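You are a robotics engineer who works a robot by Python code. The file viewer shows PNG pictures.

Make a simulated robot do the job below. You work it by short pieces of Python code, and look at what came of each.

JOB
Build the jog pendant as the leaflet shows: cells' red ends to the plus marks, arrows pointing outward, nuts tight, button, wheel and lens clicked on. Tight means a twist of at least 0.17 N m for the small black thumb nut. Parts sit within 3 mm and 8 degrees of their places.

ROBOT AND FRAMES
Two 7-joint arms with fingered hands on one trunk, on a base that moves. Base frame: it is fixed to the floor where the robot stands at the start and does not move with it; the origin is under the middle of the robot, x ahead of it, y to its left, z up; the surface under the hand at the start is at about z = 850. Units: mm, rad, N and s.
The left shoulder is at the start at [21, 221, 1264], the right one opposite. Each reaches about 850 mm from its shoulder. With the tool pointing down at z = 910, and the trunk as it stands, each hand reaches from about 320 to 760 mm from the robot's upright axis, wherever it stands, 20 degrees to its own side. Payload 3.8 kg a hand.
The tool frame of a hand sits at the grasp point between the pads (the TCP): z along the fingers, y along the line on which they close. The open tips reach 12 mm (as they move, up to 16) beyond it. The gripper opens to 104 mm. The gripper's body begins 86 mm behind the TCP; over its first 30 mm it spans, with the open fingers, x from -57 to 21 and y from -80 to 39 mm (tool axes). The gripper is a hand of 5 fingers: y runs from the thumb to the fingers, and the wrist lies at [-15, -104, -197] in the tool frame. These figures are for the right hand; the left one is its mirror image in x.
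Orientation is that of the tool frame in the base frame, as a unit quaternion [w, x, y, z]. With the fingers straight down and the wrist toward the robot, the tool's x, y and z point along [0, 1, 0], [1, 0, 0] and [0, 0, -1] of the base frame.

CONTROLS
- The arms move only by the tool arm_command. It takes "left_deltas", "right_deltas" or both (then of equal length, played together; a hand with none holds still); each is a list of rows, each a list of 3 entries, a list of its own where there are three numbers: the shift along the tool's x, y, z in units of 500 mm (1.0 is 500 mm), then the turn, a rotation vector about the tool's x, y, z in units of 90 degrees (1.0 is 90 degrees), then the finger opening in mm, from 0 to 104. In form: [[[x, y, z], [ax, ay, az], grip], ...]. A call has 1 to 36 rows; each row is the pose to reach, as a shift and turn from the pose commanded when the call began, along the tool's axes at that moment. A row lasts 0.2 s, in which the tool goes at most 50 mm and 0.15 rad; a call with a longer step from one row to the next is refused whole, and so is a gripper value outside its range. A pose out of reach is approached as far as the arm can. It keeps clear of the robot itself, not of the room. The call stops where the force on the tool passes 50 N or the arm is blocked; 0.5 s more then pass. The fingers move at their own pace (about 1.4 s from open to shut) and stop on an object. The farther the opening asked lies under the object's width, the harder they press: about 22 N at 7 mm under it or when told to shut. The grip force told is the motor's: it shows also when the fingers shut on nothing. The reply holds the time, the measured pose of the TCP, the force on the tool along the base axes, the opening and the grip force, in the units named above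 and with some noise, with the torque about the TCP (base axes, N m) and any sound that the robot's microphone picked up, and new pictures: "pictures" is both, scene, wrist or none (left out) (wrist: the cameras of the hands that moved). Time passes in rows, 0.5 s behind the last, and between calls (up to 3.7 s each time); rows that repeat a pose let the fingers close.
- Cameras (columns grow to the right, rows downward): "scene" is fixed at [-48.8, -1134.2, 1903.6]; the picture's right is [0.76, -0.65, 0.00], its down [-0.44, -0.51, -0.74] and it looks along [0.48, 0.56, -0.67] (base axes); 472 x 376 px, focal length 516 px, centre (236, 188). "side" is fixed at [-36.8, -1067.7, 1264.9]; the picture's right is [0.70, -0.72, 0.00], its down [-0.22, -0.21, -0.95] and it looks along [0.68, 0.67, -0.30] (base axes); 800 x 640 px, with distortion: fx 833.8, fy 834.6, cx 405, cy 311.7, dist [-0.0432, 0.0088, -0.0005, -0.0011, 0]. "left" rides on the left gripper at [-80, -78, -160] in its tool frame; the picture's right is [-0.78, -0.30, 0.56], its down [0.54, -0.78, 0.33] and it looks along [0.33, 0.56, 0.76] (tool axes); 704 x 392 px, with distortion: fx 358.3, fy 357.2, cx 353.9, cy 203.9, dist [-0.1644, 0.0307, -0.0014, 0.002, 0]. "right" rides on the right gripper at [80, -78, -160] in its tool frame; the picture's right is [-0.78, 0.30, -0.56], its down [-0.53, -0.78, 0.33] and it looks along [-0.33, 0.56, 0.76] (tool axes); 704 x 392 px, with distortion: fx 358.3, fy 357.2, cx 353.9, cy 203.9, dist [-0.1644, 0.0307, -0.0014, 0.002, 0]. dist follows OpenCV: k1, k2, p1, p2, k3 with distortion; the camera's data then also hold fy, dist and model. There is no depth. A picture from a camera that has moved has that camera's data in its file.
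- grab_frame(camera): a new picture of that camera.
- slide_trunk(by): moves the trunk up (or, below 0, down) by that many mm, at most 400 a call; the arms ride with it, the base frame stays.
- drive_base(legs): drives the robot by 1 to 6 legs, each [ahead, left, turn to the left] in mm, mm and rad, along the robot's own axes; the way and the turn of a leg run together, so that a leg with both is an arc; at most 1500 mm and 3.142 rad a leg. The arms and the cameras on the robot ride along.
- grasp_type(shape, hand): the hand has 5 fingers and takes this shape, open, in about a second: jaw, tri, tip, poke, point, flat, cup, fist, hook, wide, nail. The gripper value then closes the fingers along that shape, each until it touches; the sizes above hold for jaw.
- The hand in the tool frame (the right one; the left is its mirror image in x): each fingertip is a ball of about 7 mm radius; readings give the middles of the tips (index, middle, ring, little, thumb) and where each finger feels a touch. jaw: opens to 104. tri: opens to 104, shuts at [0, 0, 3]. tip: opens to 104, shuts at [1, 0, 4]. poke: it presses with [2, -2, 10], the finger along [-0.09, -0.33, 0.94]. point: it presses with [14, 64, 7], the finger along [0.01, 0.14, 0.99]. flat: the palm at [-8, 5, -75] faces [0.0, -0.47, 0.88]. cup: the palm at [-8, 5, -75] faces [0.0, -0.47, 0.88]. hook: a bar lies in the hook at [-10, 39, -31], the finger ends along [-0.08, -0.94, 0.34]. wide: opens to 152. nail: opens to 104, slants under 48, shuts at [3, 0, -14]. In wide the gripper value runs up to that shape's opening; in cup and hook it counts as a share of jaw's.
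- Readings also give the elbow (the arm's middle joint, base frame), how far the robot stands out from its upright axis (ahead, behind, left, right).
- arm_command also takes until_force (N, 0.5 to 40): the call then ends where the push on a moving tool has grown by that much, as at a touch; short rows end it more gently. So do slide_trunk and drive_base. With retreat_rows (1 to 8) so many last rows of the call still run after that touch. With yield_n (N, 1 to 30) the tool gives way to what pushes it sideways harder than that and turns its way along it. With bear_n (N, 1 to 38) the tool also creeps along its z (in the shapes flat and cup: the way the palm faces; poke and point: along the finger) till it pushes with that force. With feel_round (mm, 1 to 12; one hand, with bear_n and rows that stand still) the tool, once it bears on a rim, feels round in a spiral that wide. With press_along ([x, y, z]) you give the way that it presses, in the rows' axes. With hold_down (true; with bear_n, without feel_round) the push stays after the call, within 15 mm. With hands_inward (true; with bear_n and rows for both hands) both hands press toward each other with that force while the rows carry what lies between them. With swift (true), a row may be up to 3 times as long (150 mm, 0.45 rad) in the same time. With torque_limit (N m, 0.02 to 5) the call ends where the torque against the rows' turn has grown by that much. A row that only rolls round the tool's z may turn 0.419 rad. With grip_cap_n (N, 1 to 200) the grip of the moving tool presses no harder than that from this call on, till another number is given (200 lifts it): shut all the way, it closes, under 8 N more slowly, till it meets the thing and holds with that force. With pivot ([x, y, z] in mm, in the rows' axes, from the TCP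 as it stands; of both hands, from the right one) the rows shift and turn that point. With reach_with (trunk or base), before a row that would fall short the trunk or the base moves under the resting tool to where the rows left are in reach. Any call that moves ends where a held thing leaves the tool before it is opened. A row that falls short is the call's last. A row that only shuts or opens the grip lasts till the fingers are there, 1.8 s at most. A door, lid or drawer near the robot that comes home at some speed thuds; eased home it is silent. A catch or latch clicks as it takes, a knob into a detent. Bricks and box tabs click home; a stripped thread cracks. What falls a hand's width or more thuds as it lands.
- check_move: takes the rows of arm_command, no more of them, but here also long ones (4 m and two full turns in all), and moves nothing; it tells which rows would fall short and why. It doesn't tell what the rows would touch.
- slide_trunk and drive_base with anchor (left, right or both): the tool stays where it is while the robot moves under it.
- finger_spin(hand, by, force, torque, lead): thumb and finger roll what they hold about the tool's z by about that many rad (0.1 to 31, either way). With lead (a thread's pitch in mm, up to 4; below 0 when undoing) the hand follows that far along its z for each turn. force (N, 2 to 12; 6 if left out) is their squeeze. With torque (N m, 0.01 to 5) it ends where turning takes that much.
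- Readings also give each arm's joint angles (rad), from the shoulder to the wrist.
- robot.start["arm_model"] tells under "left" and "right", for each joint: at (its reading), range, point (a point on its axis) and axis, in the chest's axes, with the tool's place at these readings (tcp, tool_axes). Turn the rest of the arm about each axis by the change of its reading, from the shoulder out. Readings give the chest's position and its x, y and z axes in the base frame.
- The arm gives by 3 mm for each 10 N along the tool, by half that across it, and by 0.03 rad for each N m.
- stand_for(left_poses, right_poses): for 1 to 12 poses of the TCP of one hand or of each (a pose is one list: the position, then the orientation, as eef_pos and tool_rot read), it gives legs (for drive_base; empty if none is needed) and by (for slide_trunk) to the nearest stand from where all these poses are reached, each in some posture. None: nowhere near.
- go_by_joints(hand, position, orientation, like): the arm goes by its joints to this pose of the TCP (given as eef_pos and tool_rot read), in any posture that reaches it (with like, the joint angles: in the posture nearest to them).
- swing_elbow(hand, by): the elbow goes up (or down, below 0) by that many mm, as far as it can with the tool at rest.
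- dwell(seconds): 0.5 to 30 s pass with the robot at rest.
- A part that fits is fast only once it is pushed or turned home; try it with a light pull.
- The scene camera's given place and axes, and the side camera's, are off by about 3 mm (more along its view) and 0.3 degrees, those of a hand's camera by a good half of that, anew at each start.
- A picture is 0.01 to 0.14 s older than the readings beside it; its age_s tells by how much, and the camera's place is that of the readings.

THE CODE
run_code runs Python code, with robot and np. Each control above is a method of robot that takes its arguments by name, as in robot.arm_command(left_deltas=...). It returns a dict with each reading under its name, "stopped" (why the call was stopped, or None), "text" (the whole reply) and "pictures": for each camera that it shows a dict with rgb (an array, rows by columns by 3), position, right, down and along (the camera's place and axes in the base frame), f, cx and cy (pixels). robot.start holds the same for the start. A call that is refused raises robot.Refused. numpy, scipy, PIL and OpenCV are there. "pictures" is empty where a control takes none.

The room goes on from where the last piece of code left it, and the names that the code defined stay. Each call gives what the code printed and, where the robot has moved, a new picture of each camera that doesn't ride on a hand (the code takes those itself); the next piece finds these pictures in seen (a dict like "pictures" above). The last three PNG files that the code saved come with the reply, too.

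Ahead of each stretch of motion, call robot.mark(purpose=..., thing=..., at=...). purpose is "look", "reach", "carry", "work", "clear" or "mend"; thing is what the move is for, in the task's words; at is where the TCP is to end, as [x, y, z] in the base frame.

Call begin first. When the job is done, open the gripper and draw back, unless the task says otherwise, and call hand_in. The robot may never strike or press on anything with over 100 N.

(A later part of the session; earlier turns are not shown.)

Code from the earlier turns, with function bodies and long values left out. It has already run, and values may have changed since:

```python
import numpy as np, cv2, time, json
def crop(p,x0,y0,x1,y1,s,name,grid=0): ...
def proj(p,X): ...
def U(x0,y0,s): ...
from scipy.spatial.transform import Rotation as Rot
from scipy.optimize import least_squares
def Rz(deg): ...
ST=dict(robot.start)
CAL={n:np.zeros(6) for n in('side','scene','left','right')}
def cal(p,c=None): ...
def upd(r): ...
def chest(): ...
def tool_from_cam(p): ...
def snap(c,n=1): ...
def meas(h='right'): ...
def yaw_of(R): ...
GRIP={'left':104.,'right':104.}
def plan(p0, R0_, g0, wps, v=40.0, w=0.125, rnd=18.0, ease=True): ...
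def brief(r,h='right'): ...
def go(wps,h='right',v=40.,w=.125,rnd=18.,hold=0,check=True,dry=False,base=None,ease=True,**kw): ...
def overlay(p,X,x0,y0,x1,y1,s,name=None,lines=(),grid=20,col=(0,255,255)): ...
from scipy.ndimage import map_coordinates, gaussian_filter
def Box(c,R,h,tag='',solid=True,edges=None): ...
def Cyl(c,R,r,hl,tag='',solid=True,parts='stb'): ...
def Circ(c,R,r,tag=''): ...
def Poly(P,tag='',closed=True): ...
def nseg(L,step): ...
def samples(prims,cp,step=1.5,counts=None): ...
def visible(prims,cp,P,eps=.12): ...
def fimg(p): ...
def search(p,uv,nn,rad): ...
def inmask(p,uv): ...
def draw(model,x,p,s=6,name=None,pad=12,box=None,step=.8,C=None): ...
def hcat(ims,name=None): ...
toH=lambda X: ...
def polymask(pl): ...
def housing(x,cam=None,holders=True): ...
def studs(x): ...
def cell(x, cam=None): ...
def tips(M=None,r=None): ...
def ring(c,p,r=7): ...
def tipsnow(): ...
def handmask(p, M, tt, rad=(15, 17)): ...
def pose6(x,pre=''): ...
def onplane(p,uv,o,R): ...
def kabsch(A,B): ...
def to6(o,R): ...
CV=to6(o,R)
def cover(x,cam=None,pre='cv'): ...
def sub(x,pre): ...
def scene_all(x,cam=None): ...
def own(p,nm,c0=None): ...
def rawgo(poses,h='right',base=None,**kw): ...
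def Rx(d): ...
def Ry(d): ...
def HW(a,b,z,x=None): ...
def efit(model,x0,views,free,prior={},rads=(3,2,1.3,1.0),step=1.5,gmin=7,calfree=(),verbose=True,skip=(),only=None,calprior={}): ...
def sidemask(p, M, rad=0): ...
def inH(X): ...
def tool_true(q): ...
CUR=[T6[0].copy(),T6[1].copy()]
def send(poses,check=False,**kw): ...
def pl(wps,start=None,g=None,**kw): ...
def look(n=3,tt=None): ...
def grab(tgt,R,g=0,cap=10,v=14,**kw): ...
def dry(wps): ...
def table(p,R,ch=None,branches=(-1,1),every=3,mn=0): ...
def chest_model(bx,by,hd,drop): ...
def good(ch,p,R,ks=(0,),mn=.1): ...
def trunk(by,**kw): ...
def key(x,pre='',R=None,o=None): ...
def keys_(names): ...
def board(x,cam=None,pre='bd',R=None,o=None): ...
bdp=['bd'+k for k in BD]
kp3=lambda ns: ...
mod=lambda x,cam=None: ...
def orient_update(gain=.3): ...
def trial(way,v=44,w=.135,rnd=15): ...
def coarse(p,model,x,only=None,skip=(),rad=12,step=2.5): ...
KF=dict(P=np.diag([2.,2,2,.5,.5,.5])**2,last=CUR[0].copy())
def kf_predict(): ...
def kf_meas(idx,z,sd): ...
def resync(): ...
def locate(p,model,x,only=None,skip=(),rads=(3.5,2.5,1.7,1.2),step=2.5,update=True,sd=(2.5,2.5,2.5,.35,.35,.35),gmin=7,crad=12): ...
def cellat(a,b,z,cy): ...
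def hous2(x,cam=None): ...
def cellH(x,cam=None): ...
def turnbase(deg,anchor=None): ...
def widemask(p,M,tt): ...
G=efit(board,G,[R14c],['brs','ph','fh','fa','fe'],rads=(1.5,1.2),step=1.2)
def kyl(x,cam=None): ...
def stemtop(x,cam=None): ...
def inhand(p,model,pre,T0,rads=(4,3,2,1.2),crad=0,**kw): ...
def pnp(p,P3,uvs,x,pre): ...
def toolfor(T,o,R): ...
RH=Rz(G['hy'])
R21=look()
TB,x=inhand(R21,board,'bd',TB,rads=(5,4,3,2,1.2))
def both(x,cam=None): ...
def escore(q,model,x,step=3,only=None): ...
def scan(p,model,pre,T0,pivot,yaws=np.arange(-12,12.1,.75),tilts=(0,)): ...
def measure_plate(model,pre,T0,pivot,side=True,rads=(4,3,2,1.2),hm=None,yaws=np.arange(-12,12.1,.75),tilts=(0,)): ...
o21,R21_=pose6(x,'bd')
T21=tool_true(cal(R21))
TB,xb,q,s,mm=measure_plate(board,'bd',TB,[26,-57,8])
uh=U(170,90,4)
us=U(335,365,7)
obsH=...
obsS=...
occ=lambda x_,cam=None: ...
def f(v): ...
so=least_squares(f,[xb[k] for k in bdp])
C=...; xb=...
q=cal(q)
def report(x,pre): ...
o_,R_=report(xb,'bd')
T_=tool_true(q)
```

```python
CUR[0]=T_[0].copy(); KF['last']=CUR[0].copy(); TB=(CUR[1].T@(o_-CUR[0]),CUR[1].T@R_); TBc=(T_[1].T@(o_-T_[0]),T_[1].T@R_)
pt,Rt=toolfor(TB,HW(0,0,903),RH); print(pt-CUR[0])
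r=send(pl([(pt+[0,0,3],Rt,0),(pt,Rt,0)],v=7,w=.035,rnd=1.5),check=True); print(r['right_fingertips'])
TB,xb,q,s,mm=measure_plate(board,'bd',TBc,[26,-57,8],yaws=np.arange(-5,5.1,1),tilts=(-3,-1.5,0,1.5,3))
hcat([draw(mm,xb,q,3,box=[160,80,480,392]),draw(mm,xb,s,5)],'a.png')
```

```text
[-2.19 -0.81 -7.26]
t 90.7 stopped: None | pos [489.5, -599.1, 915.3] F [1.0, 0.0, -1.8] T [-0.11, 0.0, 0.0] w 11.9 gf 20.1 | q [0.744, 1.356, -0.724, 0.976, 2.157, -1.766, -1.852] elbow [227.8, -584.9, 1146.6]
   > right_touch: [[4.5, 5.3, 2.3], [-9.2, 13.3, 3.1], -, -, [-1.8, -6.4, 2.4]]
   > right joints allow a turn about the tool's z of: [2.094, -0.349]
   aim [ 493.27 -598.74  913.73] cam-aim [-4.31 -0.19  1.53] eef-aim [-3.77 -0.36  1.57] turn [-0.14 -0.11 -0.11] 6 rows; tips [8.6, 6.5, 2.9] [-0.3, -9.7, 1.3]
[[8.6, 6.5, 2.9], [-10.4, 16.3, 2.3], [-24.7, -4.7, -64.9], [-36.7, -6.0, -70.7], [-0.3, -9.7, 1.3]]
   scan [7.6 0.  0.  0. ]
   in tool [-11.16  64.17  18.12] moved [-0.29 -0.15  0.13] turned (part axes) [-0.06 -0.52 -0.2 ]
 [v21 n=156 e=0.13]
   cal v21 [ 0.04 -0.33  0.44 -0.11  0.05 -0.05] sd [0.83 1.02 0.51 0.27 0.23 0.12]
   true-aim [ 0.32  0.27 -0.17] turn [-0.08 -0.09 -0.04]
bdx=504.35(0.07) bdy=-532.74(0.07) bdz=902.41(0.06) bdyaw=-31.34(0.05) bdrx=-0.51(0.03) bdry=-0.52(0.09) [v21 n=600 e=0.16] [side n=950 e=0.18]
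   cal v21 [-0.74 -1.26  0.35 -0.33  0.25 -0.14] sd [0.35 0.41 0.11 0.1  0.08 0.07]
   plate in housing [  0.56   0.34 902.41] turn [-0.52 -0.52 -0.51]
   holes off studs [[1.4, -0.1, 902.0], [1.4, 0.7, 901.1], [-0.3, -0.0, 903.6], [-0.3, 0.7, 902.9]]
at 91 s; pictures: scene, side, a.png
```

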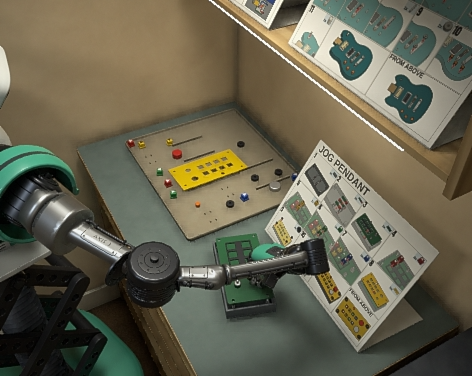

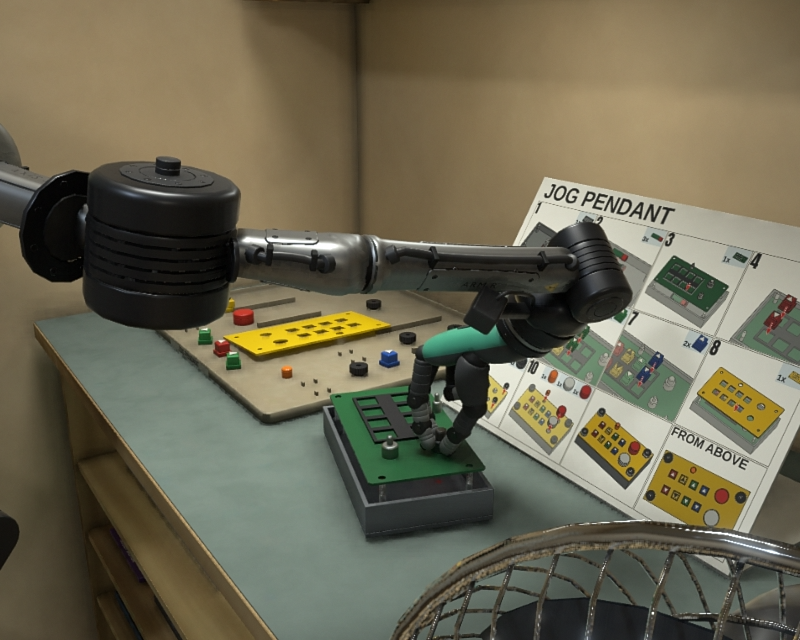

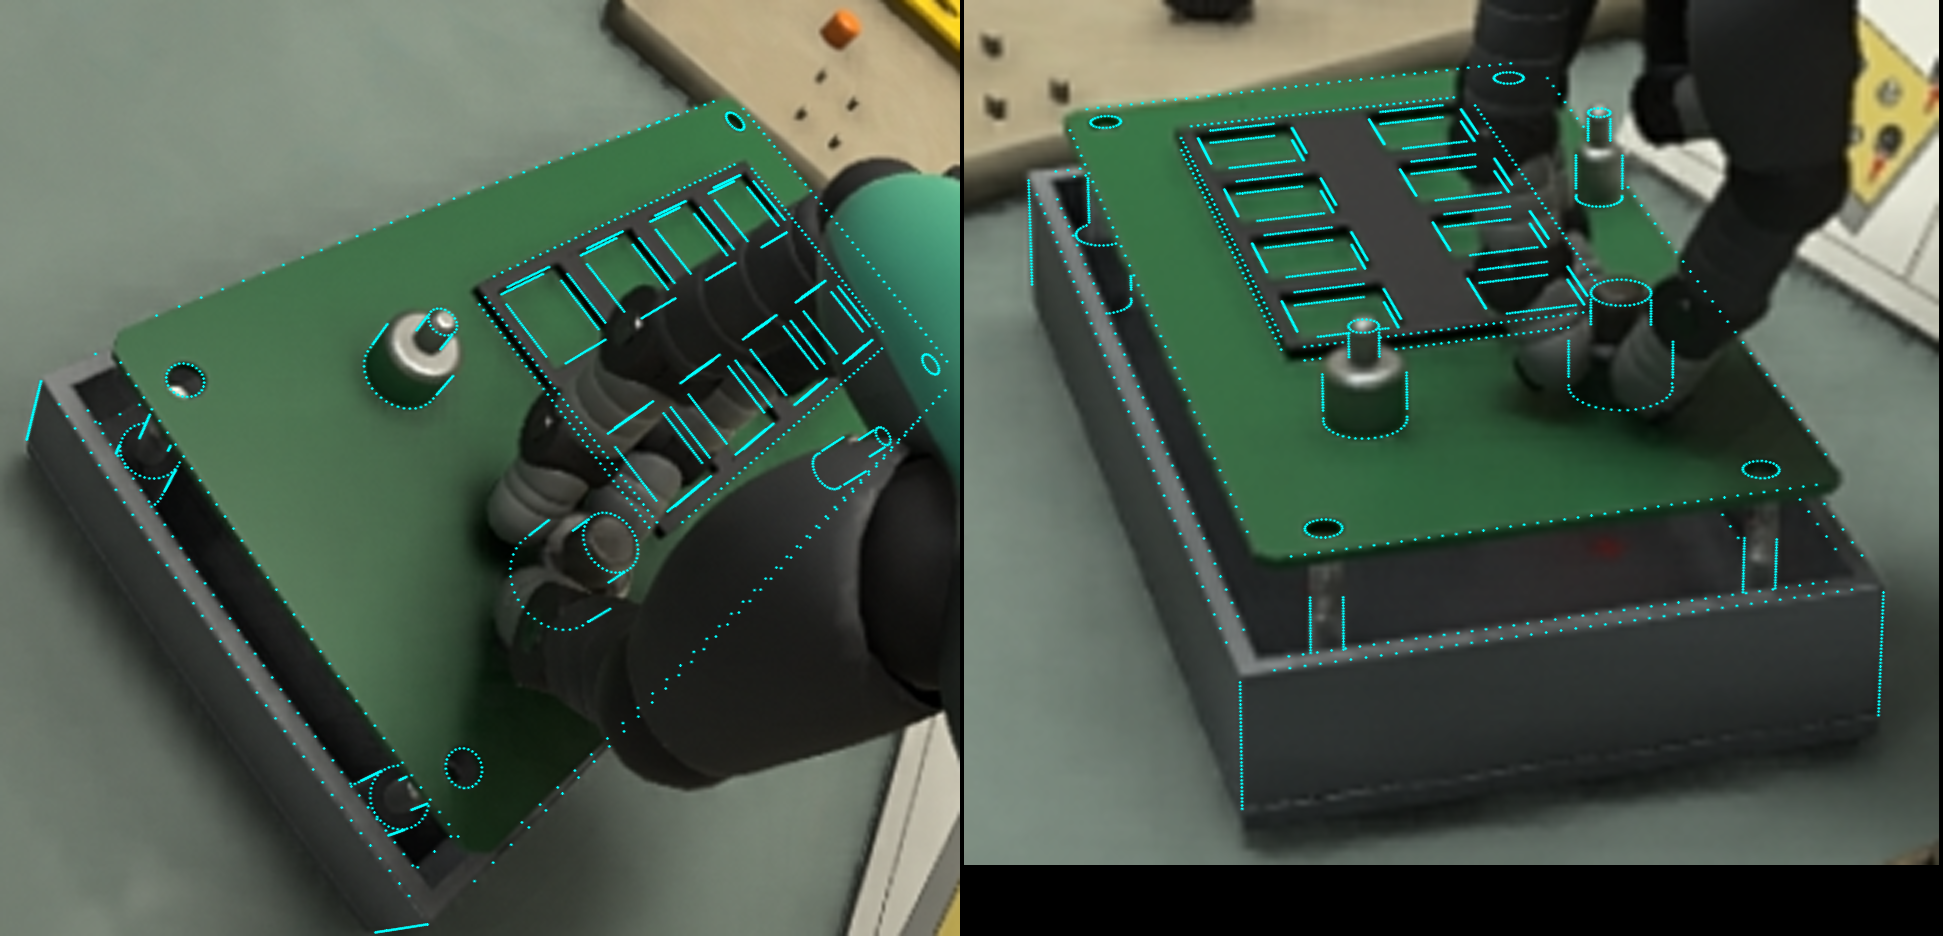

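```python
def cam_rel(q,x,pre):
    T_=tool_true(q); o_,R_=pose6(x,pre); return T_[1].T@(o_-T_[0]),T_[1].T@R_
TBc=cam_rel(q,xb,'bd')
Rw=RH@Rz(.05)@Rx(.5)@Ry(.1)
ps=[toolfor(TB,HW(0,0,z),Rw)+(0,) for z in(902.2,901.5,900.5,899.3,898,896.5,895,895)]
r=send(ps,until_force=3); print(r['right_fingertips'])
TB,xb,q,s,mm=measure_plate(board,'bd',TBc,[26,-57,8],yaws=np.arange(-2,2.1,1),tilts=(-3,-1.5,0,1.5,3))
hcat([crop(q,170,100,430,380,3,'tmp_.jpg'),crop(s,320,380,500,530,5,'tmp_.jpg')],'a.png')
```

```text
t 92.1 stopped: stopped in row 4 (right hand): the force on the tool changed by as much as was asked; the commanded pose now lies on the row's line, as far along as the tool got | pos [490.6, -598.7, 911.7] F [0.1, 0.2, -0.5] T [-0.1, 0.05, -0.02] w 10.5 gf 19.8 | q [0.757, 1.332, -0.723, 0.934, 2.149, -1.796, -1.871] elbow [231.4, -582.9, 1142.0]
   > right_touch: [[2.7, 4.1, 3.2], [-9.2, 12.8, 2.9], -, -, [-1.8, -5.3, 3.0]]
   > right joints allow a turn about the tool's z of: [2.094, -0.349]
   > stopped in row 4 (right hand): the force on the tool changed by as much as was asked; the commanded pose now lies on the row's line, as far along as the tool got
   aim [ 493.38 -598.83  905.  ] cam-aim [-3.45  1.5   7.9 ] eef-aim [-2.78  0.13  6.7 ] turn [-0.09  0.04 -0.21] 8 rows; tips [7.6, 6.7, 2.7] [-1.6, -10.0, 1.7]
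[[7.6, 6.7, 2.7], [-9.0, 16.9, 3.0], [-24.7, -4.7, -64.9], [-36.7, -6.0, -70.7], [-1.6, -10.0, 1.7]]
   scan [ 7.59  2.    0.   -1.5 ]
   in tool [-9.04 64.22 19.11] moved [0.22 0.05 0.12] turned (part axes) [-0.11  1.31  0.61]
 [v22 n=143 e=0.16]
   cal v22 [ 1.89  1.42  0.59 -0.26  0.13  0.05] sd [0.84 1.01 0.47 0.27 0.23 0.12]
   true-aim [ 3.15 -0.87 -0.26] turn [-0.14 -0.12 -0.23]
bdx=501.58(0.07) bdy=-532.45(0.07) bdz=900.97(0.06) bdyaw=-28.33(0.05) bdrx=0.37(0.03) bdry=-0.13(0.09) [v22 n=635 e=0.17] [side n=943 e=0.16]
   cal v22 [ 1.46  0.75  0.75 -0.44  0.22 -0.01] sd [0.34 0.42 0.12 0.1  0.08 0.07]
   plate in housing [ -1.96  -0.83 900.97] turn [ 0.38 -0.12  2.5 ]
   holes off studs [[-6.2, 1.1, 901.7], [-6.1, -2.9, 901.5], [2.2, 1.0, 900.4], [2.3, -2.5, 900.3]]
at 92 s; pictures: scene, side, a.png
```

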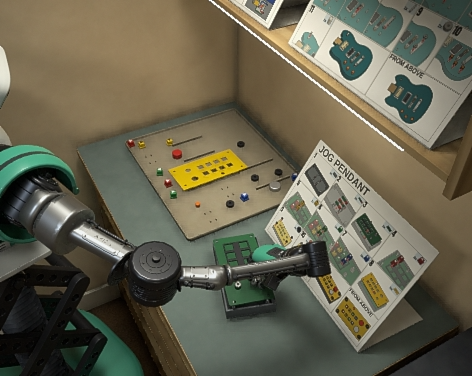

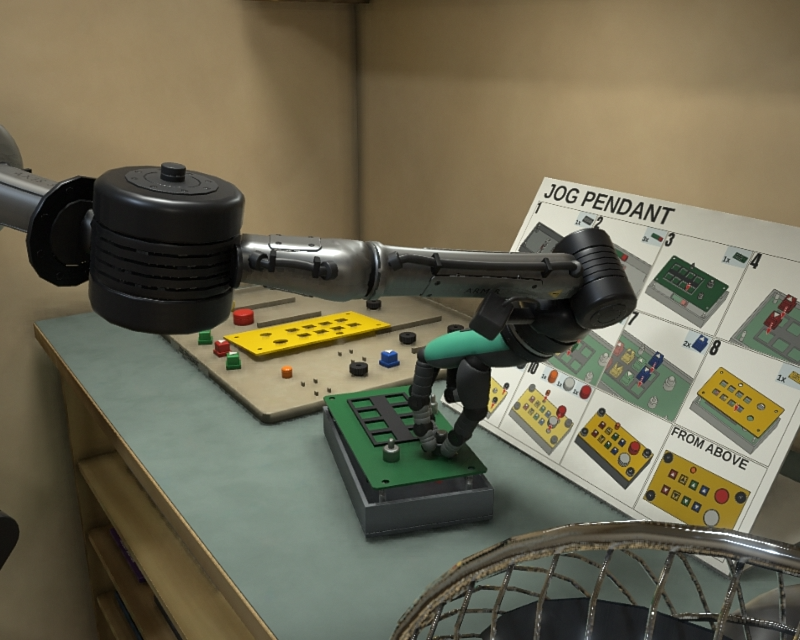

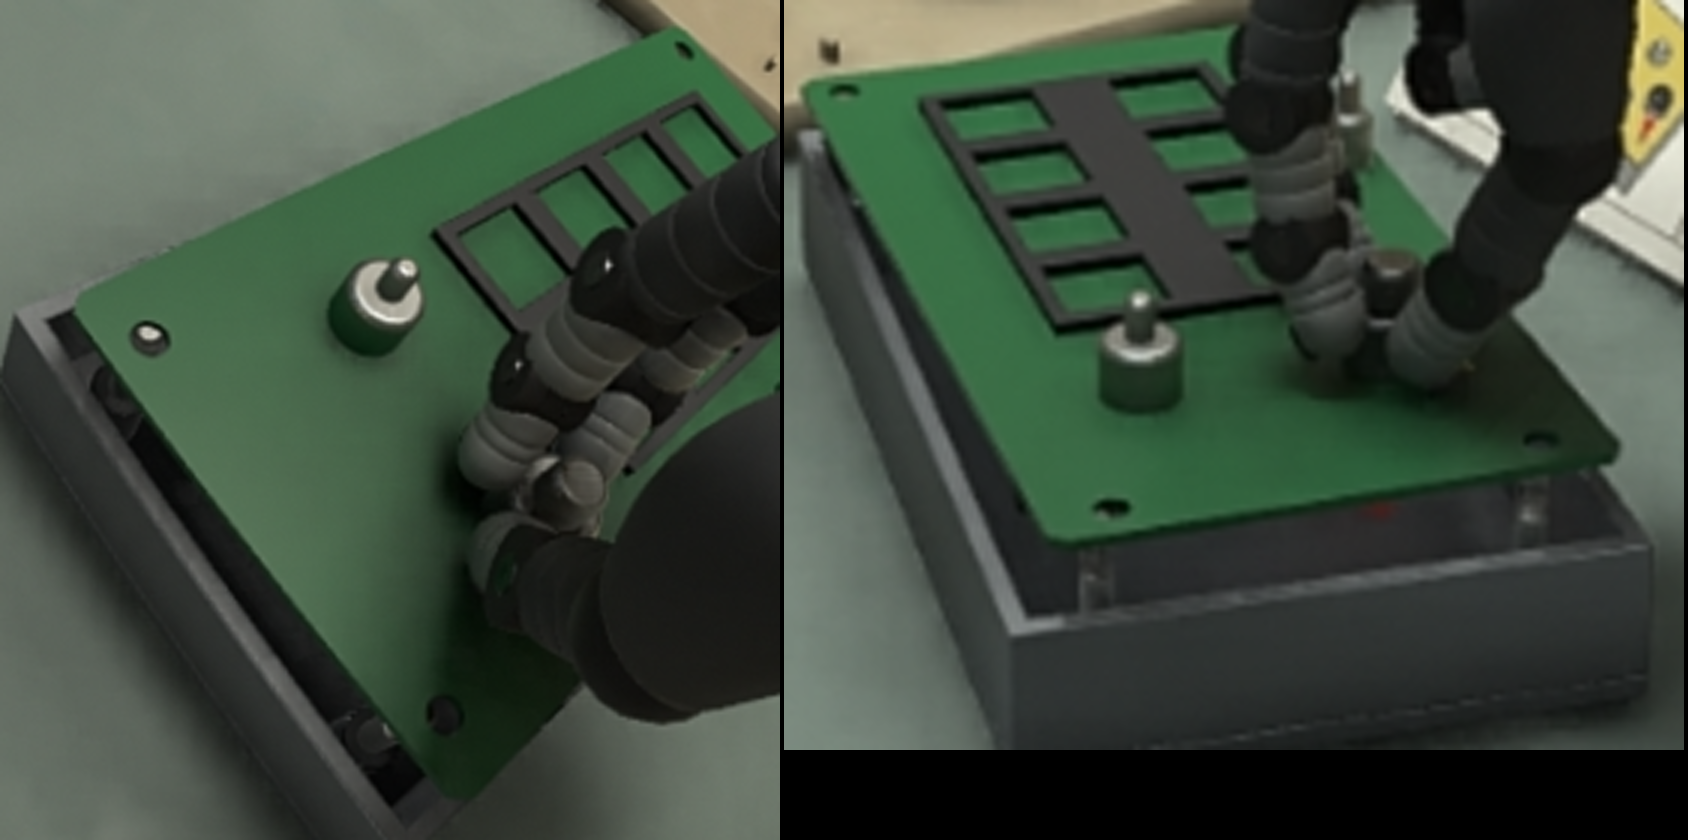

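```python
TBc=cam_rel(q,xb,'bd'); o_,R_=pose6(xb,'bd')
p1,R1_=toolfor(TB,HW(0,0,901.1),RH@Rx(.35))
ps=pl([(p1,R1_,0)],v=1.2,w=.012)+[(p1,R1_,0)]+[toolfor(TB,HW(0,0,z),RH@Rx(.35))+(0,) for z in(900.5,899.8,899,898,897,896,896)]
r=send(ps,until_force=3.5); print(r['right_fingertips'])
TB,xb,q,s,mm=measure_plate(board,'bd',TBc,[26,-57,8],yaws=np.arange(-4,4.1,1),tilts=(-1.5,0,1.5))
hcat([crop(q,170,100,430,380,3,'tmp_.jpg'),crop(s,320,380,500,530,5,'tmp_.jpg')],'a.png')
```

```text
t 94.8 stopped: None | pos [487.3, -599.2, 907.3] F [0.3, 0.6, -2.1] T [-0.11, 0.04, -0.02] w 10.8 gf 20.1 | q [0.717, 1.347, -0.717, 0.946, 2.189, -1.758, -1.859] elbow [229.2, -583.5, 1141.3]
   > right_touch: [[2.7, 4.9, 4.4], [-8.6, 12.7, 3.5], -, -, [-3.6, -5.9, 3.3]]
   > right joints allow a turn about the tool's z of: [2.094, -0.349]
   aim [ 492.57 -598.7   907.  ] cam-aim [-3.04  0.64 -0.69] eef-aim [-5.27 -0.5   0.3 ] turn [ 0.24  0.13 -0.05] 13 rows; tips [7.6, 6.7, 2.7] [-1.6, -10.0, 1.7]
[[7.6, 6.7, 2.7], [-9.0, 16.9, 3.0], [-24.7, -4.7, -64.9], [-36.7, -6.0, -70.7], [-1.6, -10.0, 1.7]]
   scan [ 7.45  0.   -1.5  -1.5 ]
   in tool [-9.56 63.8  20.91] moved [-0.18  0.06 -0.46] turned (part axes) [ 0.61 -1.07  0.16]
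 [v23 n=143 e=0.11]
   cal v23 [ 0.16 -3.09 -3.98 -0.28 -0.07  0.03] sd [1.05 0.67 0.33 0.14 0.28 0.13]
   true-aim [-2.25 -1.1   3.96] turn [-0.25  0.02 -0.13]
bdx=501.18(0.08) bdy=-533.45(0.08) bdz=897.99(0.09) bdyaw=-30.34(0.06) bdrx=-0.11(0.06) bdry=-2.44(0.13) [v23 n=584 e=0.17] [side n=826 e=0.25]
   cal v23 [-1.42 -2.07 -3.61  0.07  0.26 -0.12] sd [0.43 0.53 0.18 0.12 0.1  0.08]
   plate in housing [ -1.8   -1.9  897.99] turn [-0.1  -2.44  0.49]
   holes off studs [[-2.7, -1.5, 899.8], [-2.6, -2.3, 895.9], [-1.0, -1.5, 899.9], [-1.0, -2.2, 896.4]]
at 95 s; pictures: scene, side, a.png
```

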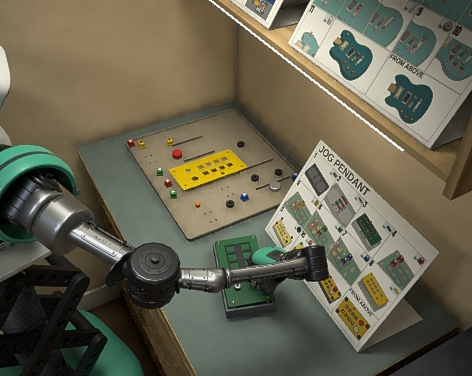

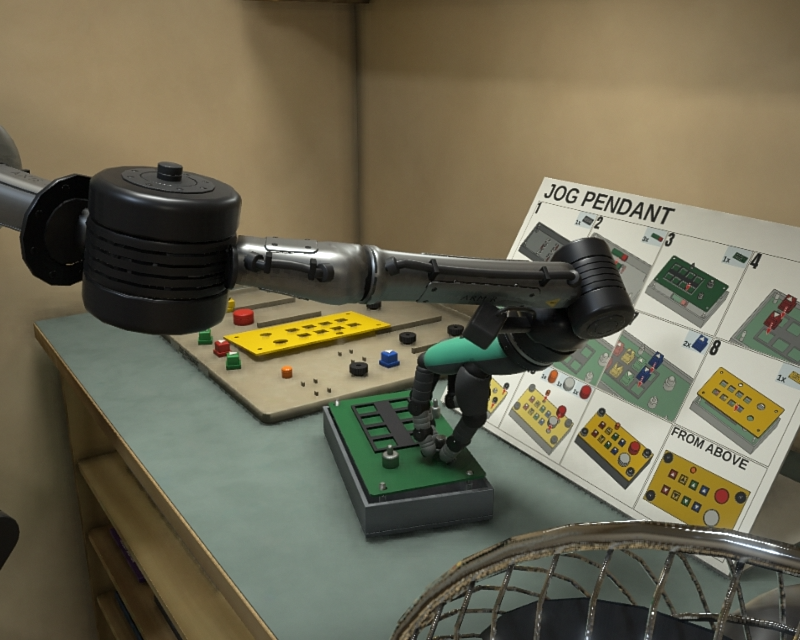

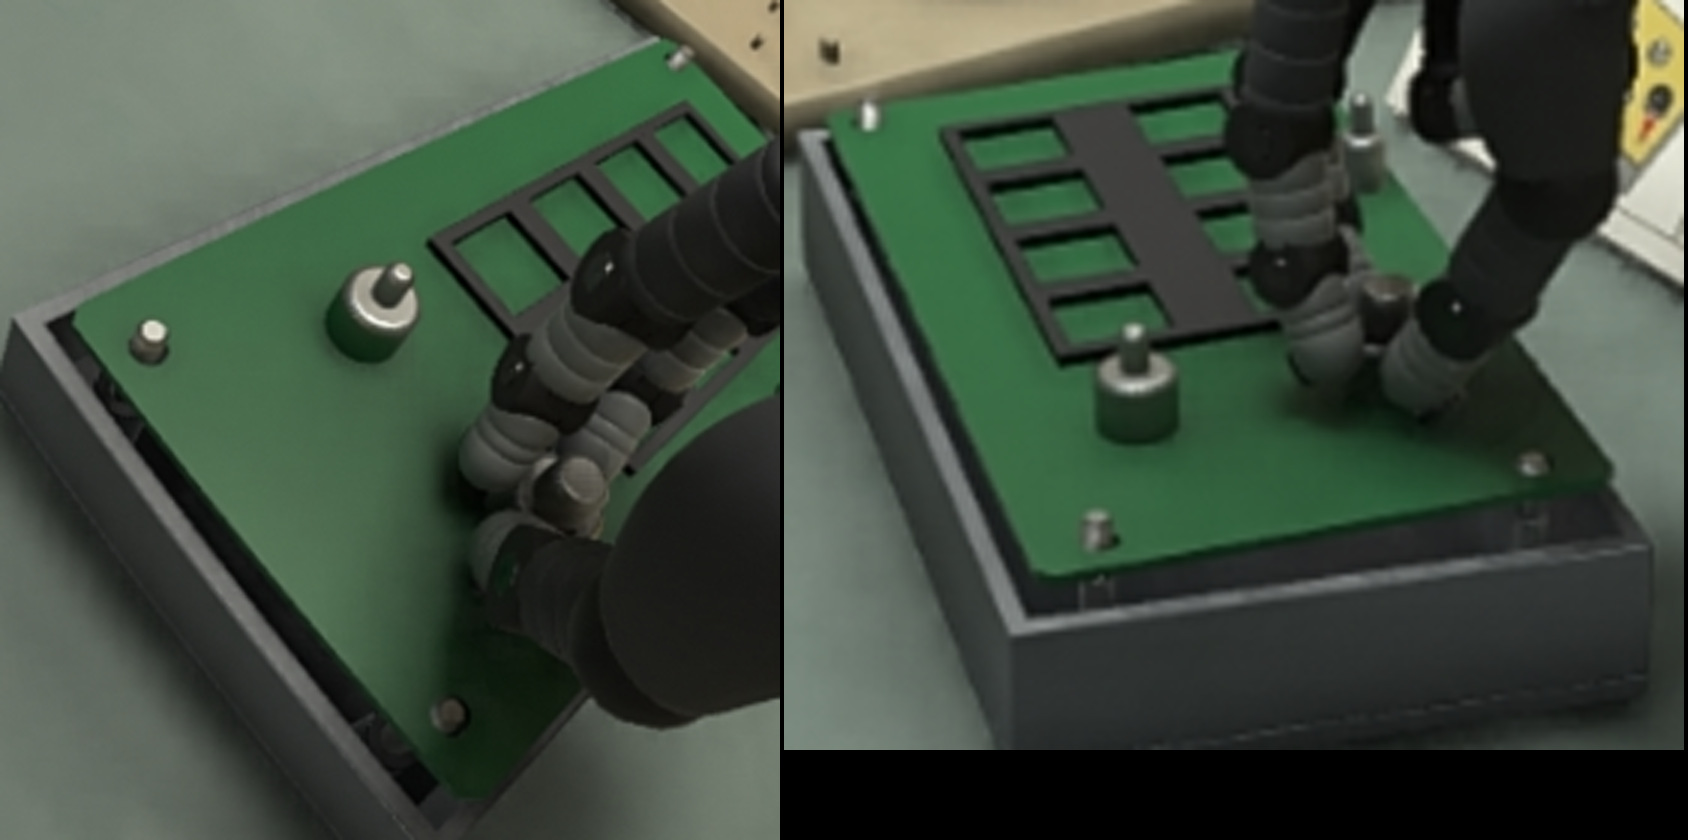

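```python
import inspect, time
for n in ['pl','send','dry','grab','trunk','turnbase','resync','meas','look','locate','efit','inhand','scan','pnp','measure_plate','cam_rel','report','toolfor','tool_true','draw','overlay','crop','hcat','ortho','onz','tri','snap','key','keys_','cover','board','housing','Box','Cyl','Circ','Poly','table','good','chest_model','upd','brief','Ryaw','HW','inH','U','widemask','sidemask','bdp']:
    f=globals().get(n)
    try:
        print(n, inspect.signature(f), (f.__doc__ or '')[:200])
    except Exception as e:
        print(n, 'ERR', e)
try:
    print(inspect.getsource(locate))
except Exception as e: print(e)
print(CUR, GRIP, KF)
print({k:(round(float(v),2) if np.isscalar(v) else v) for k,v in G.items()})
print(ST.keys())
```

```text
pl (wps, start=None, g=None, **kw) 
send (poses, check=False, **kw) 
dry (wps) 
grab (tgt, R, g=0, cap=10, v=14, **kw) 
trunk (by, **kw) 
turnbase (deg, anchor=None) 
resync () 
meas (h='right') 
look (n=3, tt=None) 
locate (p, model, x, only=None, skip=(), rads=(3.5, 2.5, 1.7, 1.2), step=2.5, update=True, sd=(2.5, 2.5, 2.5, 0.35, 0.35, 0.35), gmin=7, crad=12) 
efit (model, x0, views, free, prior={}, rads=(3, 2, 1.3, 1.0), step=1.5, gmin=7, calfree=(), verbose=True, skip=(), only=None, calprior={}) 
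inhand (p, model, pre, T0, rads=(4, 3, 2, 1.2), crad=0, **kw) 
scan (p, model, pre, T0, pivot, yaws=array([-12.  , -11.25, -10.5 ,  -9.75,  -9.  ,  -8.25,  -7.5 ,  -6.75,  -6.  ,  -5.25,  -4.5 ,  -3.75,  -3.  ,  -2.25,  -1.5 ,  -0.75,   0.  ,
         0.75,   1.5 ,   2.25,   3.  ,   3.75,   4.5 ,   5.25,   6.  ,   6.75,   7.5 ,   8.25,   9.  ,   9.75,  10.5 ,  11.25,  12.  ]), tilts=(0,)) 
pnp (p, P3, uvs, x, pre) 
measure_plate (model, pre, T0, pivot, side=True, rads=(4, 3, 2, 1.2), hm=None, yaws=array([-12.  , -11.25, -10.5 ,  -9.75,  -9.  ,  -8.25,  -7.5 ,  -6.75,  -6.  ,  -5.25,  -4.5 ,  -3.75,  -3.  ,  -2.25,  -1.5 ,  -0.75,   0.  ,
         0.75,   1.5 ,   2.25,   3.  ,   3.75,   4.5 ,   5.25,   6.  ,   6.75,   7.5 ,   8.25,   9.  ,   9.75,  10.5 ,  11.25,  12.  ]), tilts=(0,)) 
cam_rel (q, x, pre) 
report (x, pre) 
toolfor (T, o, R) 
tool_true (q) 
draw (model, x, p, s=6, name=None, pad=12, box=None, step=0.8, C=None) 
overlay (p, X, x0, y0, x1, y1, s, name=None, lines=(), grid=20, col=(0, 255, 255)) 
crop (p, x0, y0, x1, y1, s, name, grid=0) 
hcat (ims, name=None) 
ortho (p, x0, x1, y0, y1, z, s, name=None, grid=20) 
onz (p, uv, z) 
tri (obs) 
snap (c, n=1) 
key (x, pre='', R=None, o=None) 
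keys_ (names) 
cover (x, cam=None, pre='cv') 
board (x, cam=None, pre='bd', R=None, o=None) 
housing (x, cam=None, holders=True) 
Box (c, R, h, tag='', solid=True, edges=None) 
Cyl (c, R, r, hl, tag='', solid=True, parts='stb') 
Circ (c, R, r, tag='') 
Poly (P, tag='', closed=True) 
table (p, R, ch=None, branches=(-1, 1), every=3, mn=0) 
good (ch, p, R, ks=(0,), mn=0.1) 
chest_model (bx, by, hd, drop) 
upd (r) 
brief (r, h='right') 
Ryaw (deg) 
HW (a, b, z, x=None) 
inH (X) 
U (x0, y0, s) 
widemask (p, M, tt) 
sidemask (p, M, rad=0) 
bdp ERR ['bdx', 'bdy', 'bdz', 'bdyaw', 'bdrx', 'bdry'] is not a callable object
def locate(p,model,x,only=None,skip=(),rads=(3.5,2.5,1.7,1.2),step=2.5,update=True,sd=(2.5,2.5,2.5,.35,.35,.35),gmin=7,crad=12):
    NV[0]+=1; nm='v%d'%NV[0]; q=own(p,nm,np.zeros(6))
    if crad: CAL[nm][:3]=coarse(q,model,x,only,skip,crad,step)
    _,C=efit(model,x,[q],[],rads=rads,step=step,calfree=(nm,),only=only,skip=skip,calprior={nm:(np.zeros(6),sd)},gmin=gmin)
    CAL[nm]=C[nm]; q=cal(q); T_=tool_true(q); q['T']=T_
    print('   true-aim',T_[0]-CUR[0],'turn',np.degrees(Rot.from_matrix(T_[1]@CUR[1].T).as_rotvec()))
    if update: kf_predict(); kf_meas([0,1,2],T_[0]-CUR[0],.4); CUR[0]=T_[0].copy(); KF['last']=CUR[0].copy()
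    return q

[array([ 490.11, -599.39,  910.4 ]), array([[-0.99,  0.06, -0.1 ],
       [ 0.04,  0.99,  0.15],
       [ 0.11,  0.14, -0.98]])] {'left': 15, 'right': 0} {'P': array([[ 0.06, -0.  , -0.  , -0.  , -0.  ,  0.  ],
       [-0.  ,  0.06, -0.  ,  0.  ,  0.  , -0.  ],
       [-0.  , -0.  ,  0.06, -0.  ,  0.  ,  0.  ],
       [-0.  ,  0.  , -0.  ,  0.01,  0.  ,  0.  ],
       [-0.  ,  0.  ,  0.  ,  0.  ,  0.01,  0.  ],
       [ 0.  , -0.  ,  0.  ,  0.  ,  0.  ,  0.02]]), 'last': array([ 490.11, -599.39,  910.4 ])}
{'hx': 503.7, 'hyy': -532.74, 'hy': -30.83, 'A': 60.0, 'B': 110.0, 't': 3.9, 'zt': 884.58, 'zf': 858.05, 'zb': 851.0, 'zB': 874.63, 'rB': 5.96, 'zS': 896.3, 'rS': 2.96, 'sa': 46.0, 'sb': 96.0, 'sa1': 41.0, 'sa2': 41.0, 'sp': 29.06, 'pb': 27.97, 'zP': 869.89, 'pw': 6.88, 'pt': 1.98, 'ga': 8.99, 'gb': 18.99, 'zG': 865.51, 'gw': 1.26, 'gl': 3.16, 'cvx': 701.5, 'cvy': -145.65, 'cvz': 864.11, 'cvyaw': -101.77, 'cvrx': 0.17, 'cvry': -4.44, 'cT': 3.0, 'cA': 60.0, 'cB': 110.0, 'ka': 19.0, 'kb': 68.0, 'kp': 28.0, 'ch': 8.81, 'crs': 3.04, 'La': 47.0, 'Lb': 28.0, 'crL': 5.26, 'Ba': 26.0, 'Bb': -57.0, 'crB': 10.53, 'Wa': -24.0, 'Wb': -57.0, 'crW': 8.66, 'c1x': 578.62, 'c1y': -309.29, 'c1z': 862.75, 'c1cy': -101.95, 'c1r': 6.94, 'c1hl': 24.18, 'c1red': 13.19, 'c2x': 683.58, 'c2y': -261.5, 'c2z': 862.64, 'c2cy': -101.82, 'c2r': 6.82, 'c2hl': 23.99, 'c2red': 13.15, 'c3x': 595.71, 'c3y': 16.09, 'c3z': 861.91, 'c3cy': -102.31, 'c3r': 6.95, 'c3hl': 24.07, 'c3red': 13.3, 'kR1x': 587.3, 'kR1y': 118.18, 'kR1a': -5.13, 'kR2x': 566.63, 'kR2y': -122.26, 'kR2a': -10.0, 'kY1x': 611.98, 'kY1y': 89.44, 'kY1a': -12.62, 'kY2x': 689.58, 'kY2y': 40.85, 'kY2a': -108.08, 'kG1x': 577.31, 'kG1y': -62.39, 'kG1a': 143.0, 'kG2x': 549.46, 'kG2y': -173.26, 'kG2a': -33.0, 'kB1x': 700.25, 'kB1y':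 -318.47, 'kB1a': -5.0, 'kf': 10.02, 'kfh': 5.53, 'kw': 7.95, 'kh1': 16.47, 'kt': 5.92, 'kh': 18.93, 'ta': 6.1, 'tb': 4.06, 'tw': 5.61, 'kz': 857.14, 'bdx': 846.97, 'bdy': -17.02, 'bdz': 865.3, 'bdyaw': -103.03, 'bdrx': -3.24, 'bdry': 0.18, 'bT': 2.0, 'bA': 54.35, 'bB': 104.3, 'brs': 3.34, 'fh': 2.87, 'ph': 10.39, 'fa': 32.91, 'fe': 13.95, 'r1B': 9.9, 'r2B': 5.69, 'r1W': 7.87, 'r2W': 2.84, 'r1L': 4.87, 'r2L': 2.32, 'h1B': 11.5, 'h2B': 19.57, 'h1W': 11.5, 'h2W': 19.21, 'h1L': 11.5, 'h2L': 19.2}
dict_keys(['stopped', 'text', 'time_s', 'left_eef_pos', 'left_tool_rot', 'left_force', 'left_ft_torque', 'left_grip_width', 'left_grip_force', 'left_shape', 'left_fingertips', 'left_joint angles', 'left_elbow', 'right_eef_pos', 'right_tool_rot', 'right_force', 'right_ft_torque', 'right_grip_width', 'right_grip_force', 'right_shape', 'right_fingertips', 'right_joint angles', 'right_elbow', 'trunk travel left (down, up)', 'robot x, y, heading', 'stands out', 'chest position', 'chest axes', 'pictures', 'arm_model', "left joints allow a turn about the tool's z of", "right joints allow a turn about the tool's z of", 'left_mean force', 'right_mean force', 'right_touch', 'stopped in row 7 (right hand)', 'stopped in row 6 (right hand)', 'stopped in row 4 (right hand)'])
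at 95 s; pictures: none, as the robot has not moved
```

```python
CUR[0]=np.array([492.57,-598.7,907.0]); KF['last']=CUR[0].copy()
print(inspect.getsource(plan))
p=look(); s=snap('side',4)
print(meas()[0], ST['right_eef_pos'], ST['right_fingertips'], ST['right_force'])
crop(p,0,0,704,392,2,'a.png')
uv=proj(s,HW(0,0,880)); print(uv)
crop(s,int(uv[0]-130),int(uv[1]-90),int(uv[0]+130),int(uv[1]+70),5,'b.png');
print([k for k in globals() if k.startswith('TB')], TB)
```

```text
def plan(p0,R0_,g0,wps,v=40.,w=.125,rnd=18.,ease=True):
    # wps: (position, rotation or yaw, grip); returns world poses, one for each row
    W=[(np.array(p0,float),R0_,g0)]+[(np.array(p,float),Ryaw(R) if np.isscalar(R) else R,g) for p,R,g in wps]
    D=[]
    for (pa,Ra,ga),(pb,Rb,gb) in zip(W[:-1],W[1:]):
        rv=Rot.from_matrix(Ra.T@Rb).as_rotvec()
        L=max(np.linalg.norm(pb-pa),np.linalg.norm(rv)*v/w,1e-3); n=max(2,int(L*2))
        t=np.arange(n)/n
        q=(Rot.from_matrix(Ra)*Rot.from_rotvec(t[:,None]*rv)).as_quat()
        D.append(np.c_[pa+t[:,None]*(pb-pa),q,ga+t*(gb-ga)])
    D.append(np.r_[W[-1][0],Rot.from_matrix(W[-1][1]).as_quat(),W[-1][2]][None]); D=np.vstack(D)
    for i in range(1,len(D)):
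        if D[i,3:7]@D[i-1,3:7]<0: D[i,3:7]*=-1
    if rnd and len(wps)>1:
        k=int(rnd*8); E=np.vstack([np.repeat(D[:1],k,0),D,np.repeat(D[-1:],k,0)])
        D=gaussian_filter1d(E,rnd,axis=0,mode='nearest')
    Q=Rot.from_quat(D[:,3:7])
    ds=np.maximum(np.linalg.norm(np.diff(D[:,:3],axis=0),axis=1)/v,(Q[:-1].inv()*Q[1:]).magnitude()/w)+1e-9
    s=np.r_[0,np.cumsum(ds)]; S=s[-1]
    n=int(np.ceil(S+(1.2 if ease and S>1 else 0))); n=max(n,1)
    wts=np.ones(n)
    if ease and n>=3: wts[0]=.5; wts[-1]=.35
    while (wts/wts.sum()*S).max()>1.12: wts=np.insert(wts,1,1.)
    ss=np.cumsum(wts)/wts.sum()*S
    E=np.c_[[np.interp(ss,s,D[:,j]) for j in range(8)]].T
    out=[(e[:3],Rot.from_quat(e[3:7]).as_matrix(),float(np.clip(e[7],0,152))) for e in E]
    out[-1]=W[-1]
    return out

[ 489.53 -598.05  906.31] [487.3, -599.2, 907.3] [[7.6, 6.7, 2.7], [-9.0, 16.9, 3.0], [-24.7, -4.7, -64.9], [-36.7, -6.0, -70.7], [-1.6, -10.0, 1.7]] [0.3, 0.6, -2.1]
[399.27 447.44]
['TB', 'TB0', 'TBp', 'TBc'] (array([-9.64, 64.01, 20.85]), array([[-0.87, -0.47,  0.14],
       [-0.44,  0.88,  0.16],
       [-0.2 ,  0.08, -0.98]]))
at 95 s; pictures: a.png, b.png
```

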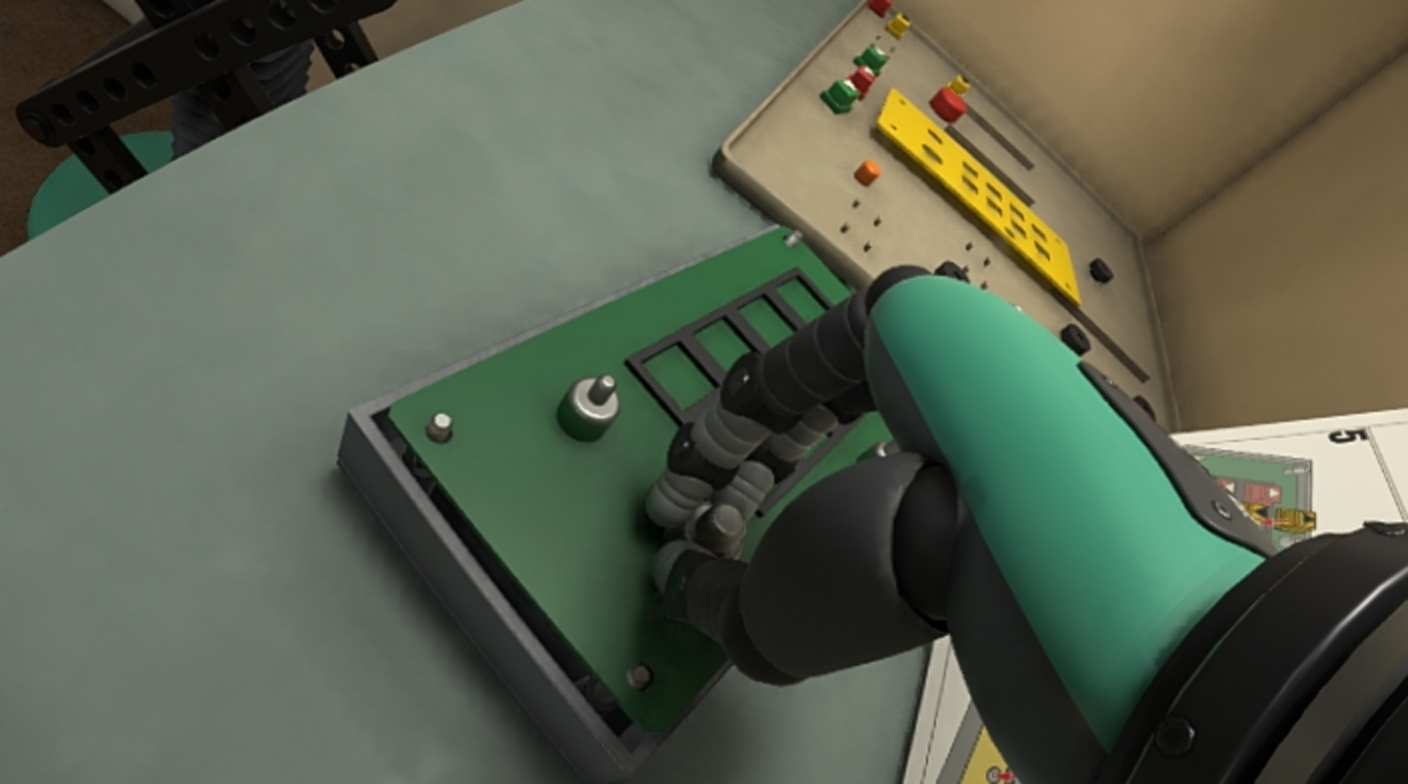

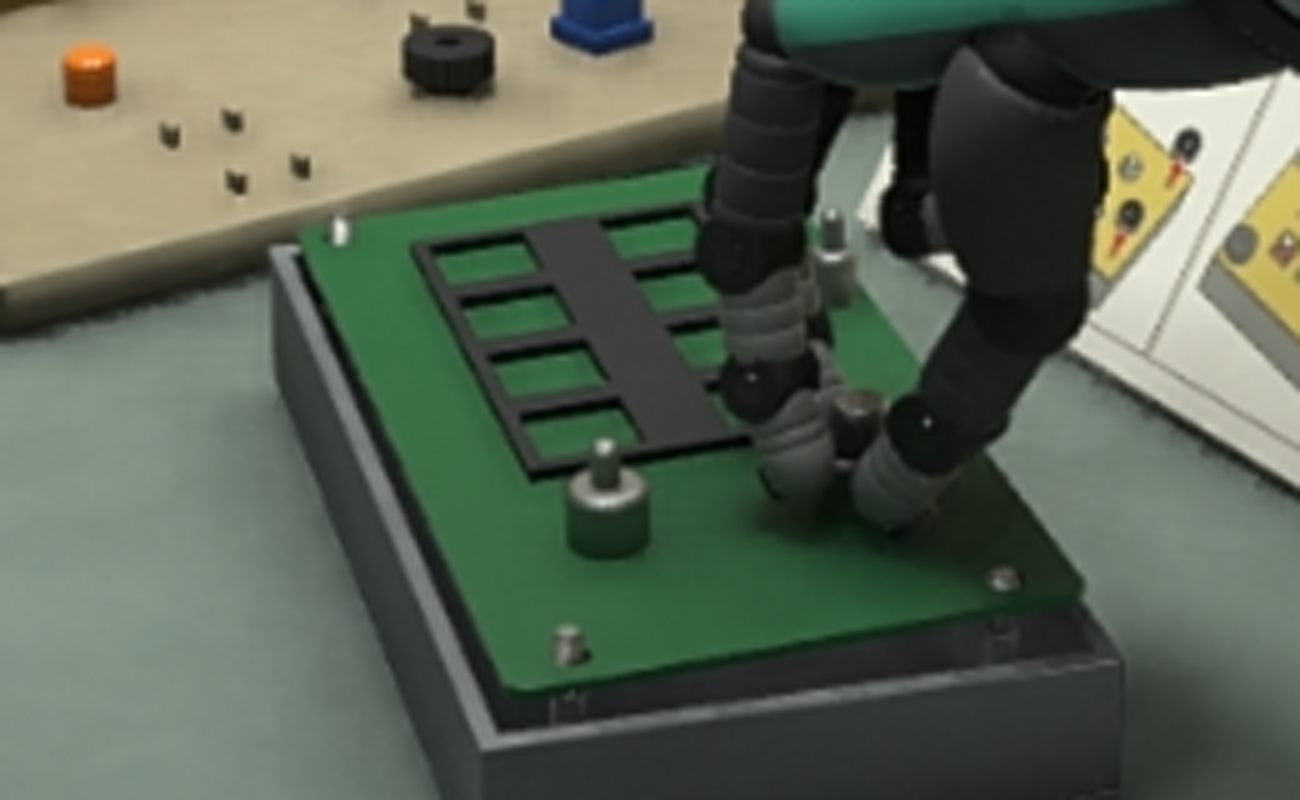

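```python
tgt=CUR[0]+[0,0,-20.5]
robot.mark(purpose='carry',thing='green board',at=tgt.round(0).tolist())
ps=[(CUR[0]+[0,0,-d],CUR[1],0) for d in (3,7,11,14.5,17,19,20.5)]
r=send(ps,until_force=4)
p=look(); s=snap('side',4)
crop(p,0,0,704,392,2,'a.png')
crop(s,269,357,529,517,5,'b.png');
```

```text
t 96.8 stopped: stopped in row 7 (right hand): the force on the tool changed by as much as was asked; the commanded pose now lies on the row's line, as far along as the tool got | pos [487.5, -596.4, 891.2] F [-0.3, -0.2, -0.9] T [0.12, -0.05, 0.08] w 10.1 gf 20.0 | q [0.702, 1.321, -0.717, 0.915, 2.18, -1.747, -1.888] elbow [229.3, -581.8, 1136.2]
   > right_touch: [[2.3, 2.4, 4.9], [-9.4, 12.0, 5.2], -, -, [-3.0, -6.2, 3.3]]
   > right joints allow a turn about the tool's z of: [2.094, -0.349]
   > stopped in row 7 (right hand): the force on the tool changed by as much as was asked; the commanded pose now lies on the row's line, as far along as the tool got
   aim [ 492.57 -598.7   886.5 ] cam-aim [-2.6  -0.33  5.09] eef-aim [-5.07  2.3   4.7 ] turn [ 0.44 -0.2   0.02] 7 rows; tips [7.4, 4.2, 1.3] [-1.5, -11.6, 1.6]
at 97 s; pictures: scene, side, a.png, b.png
```

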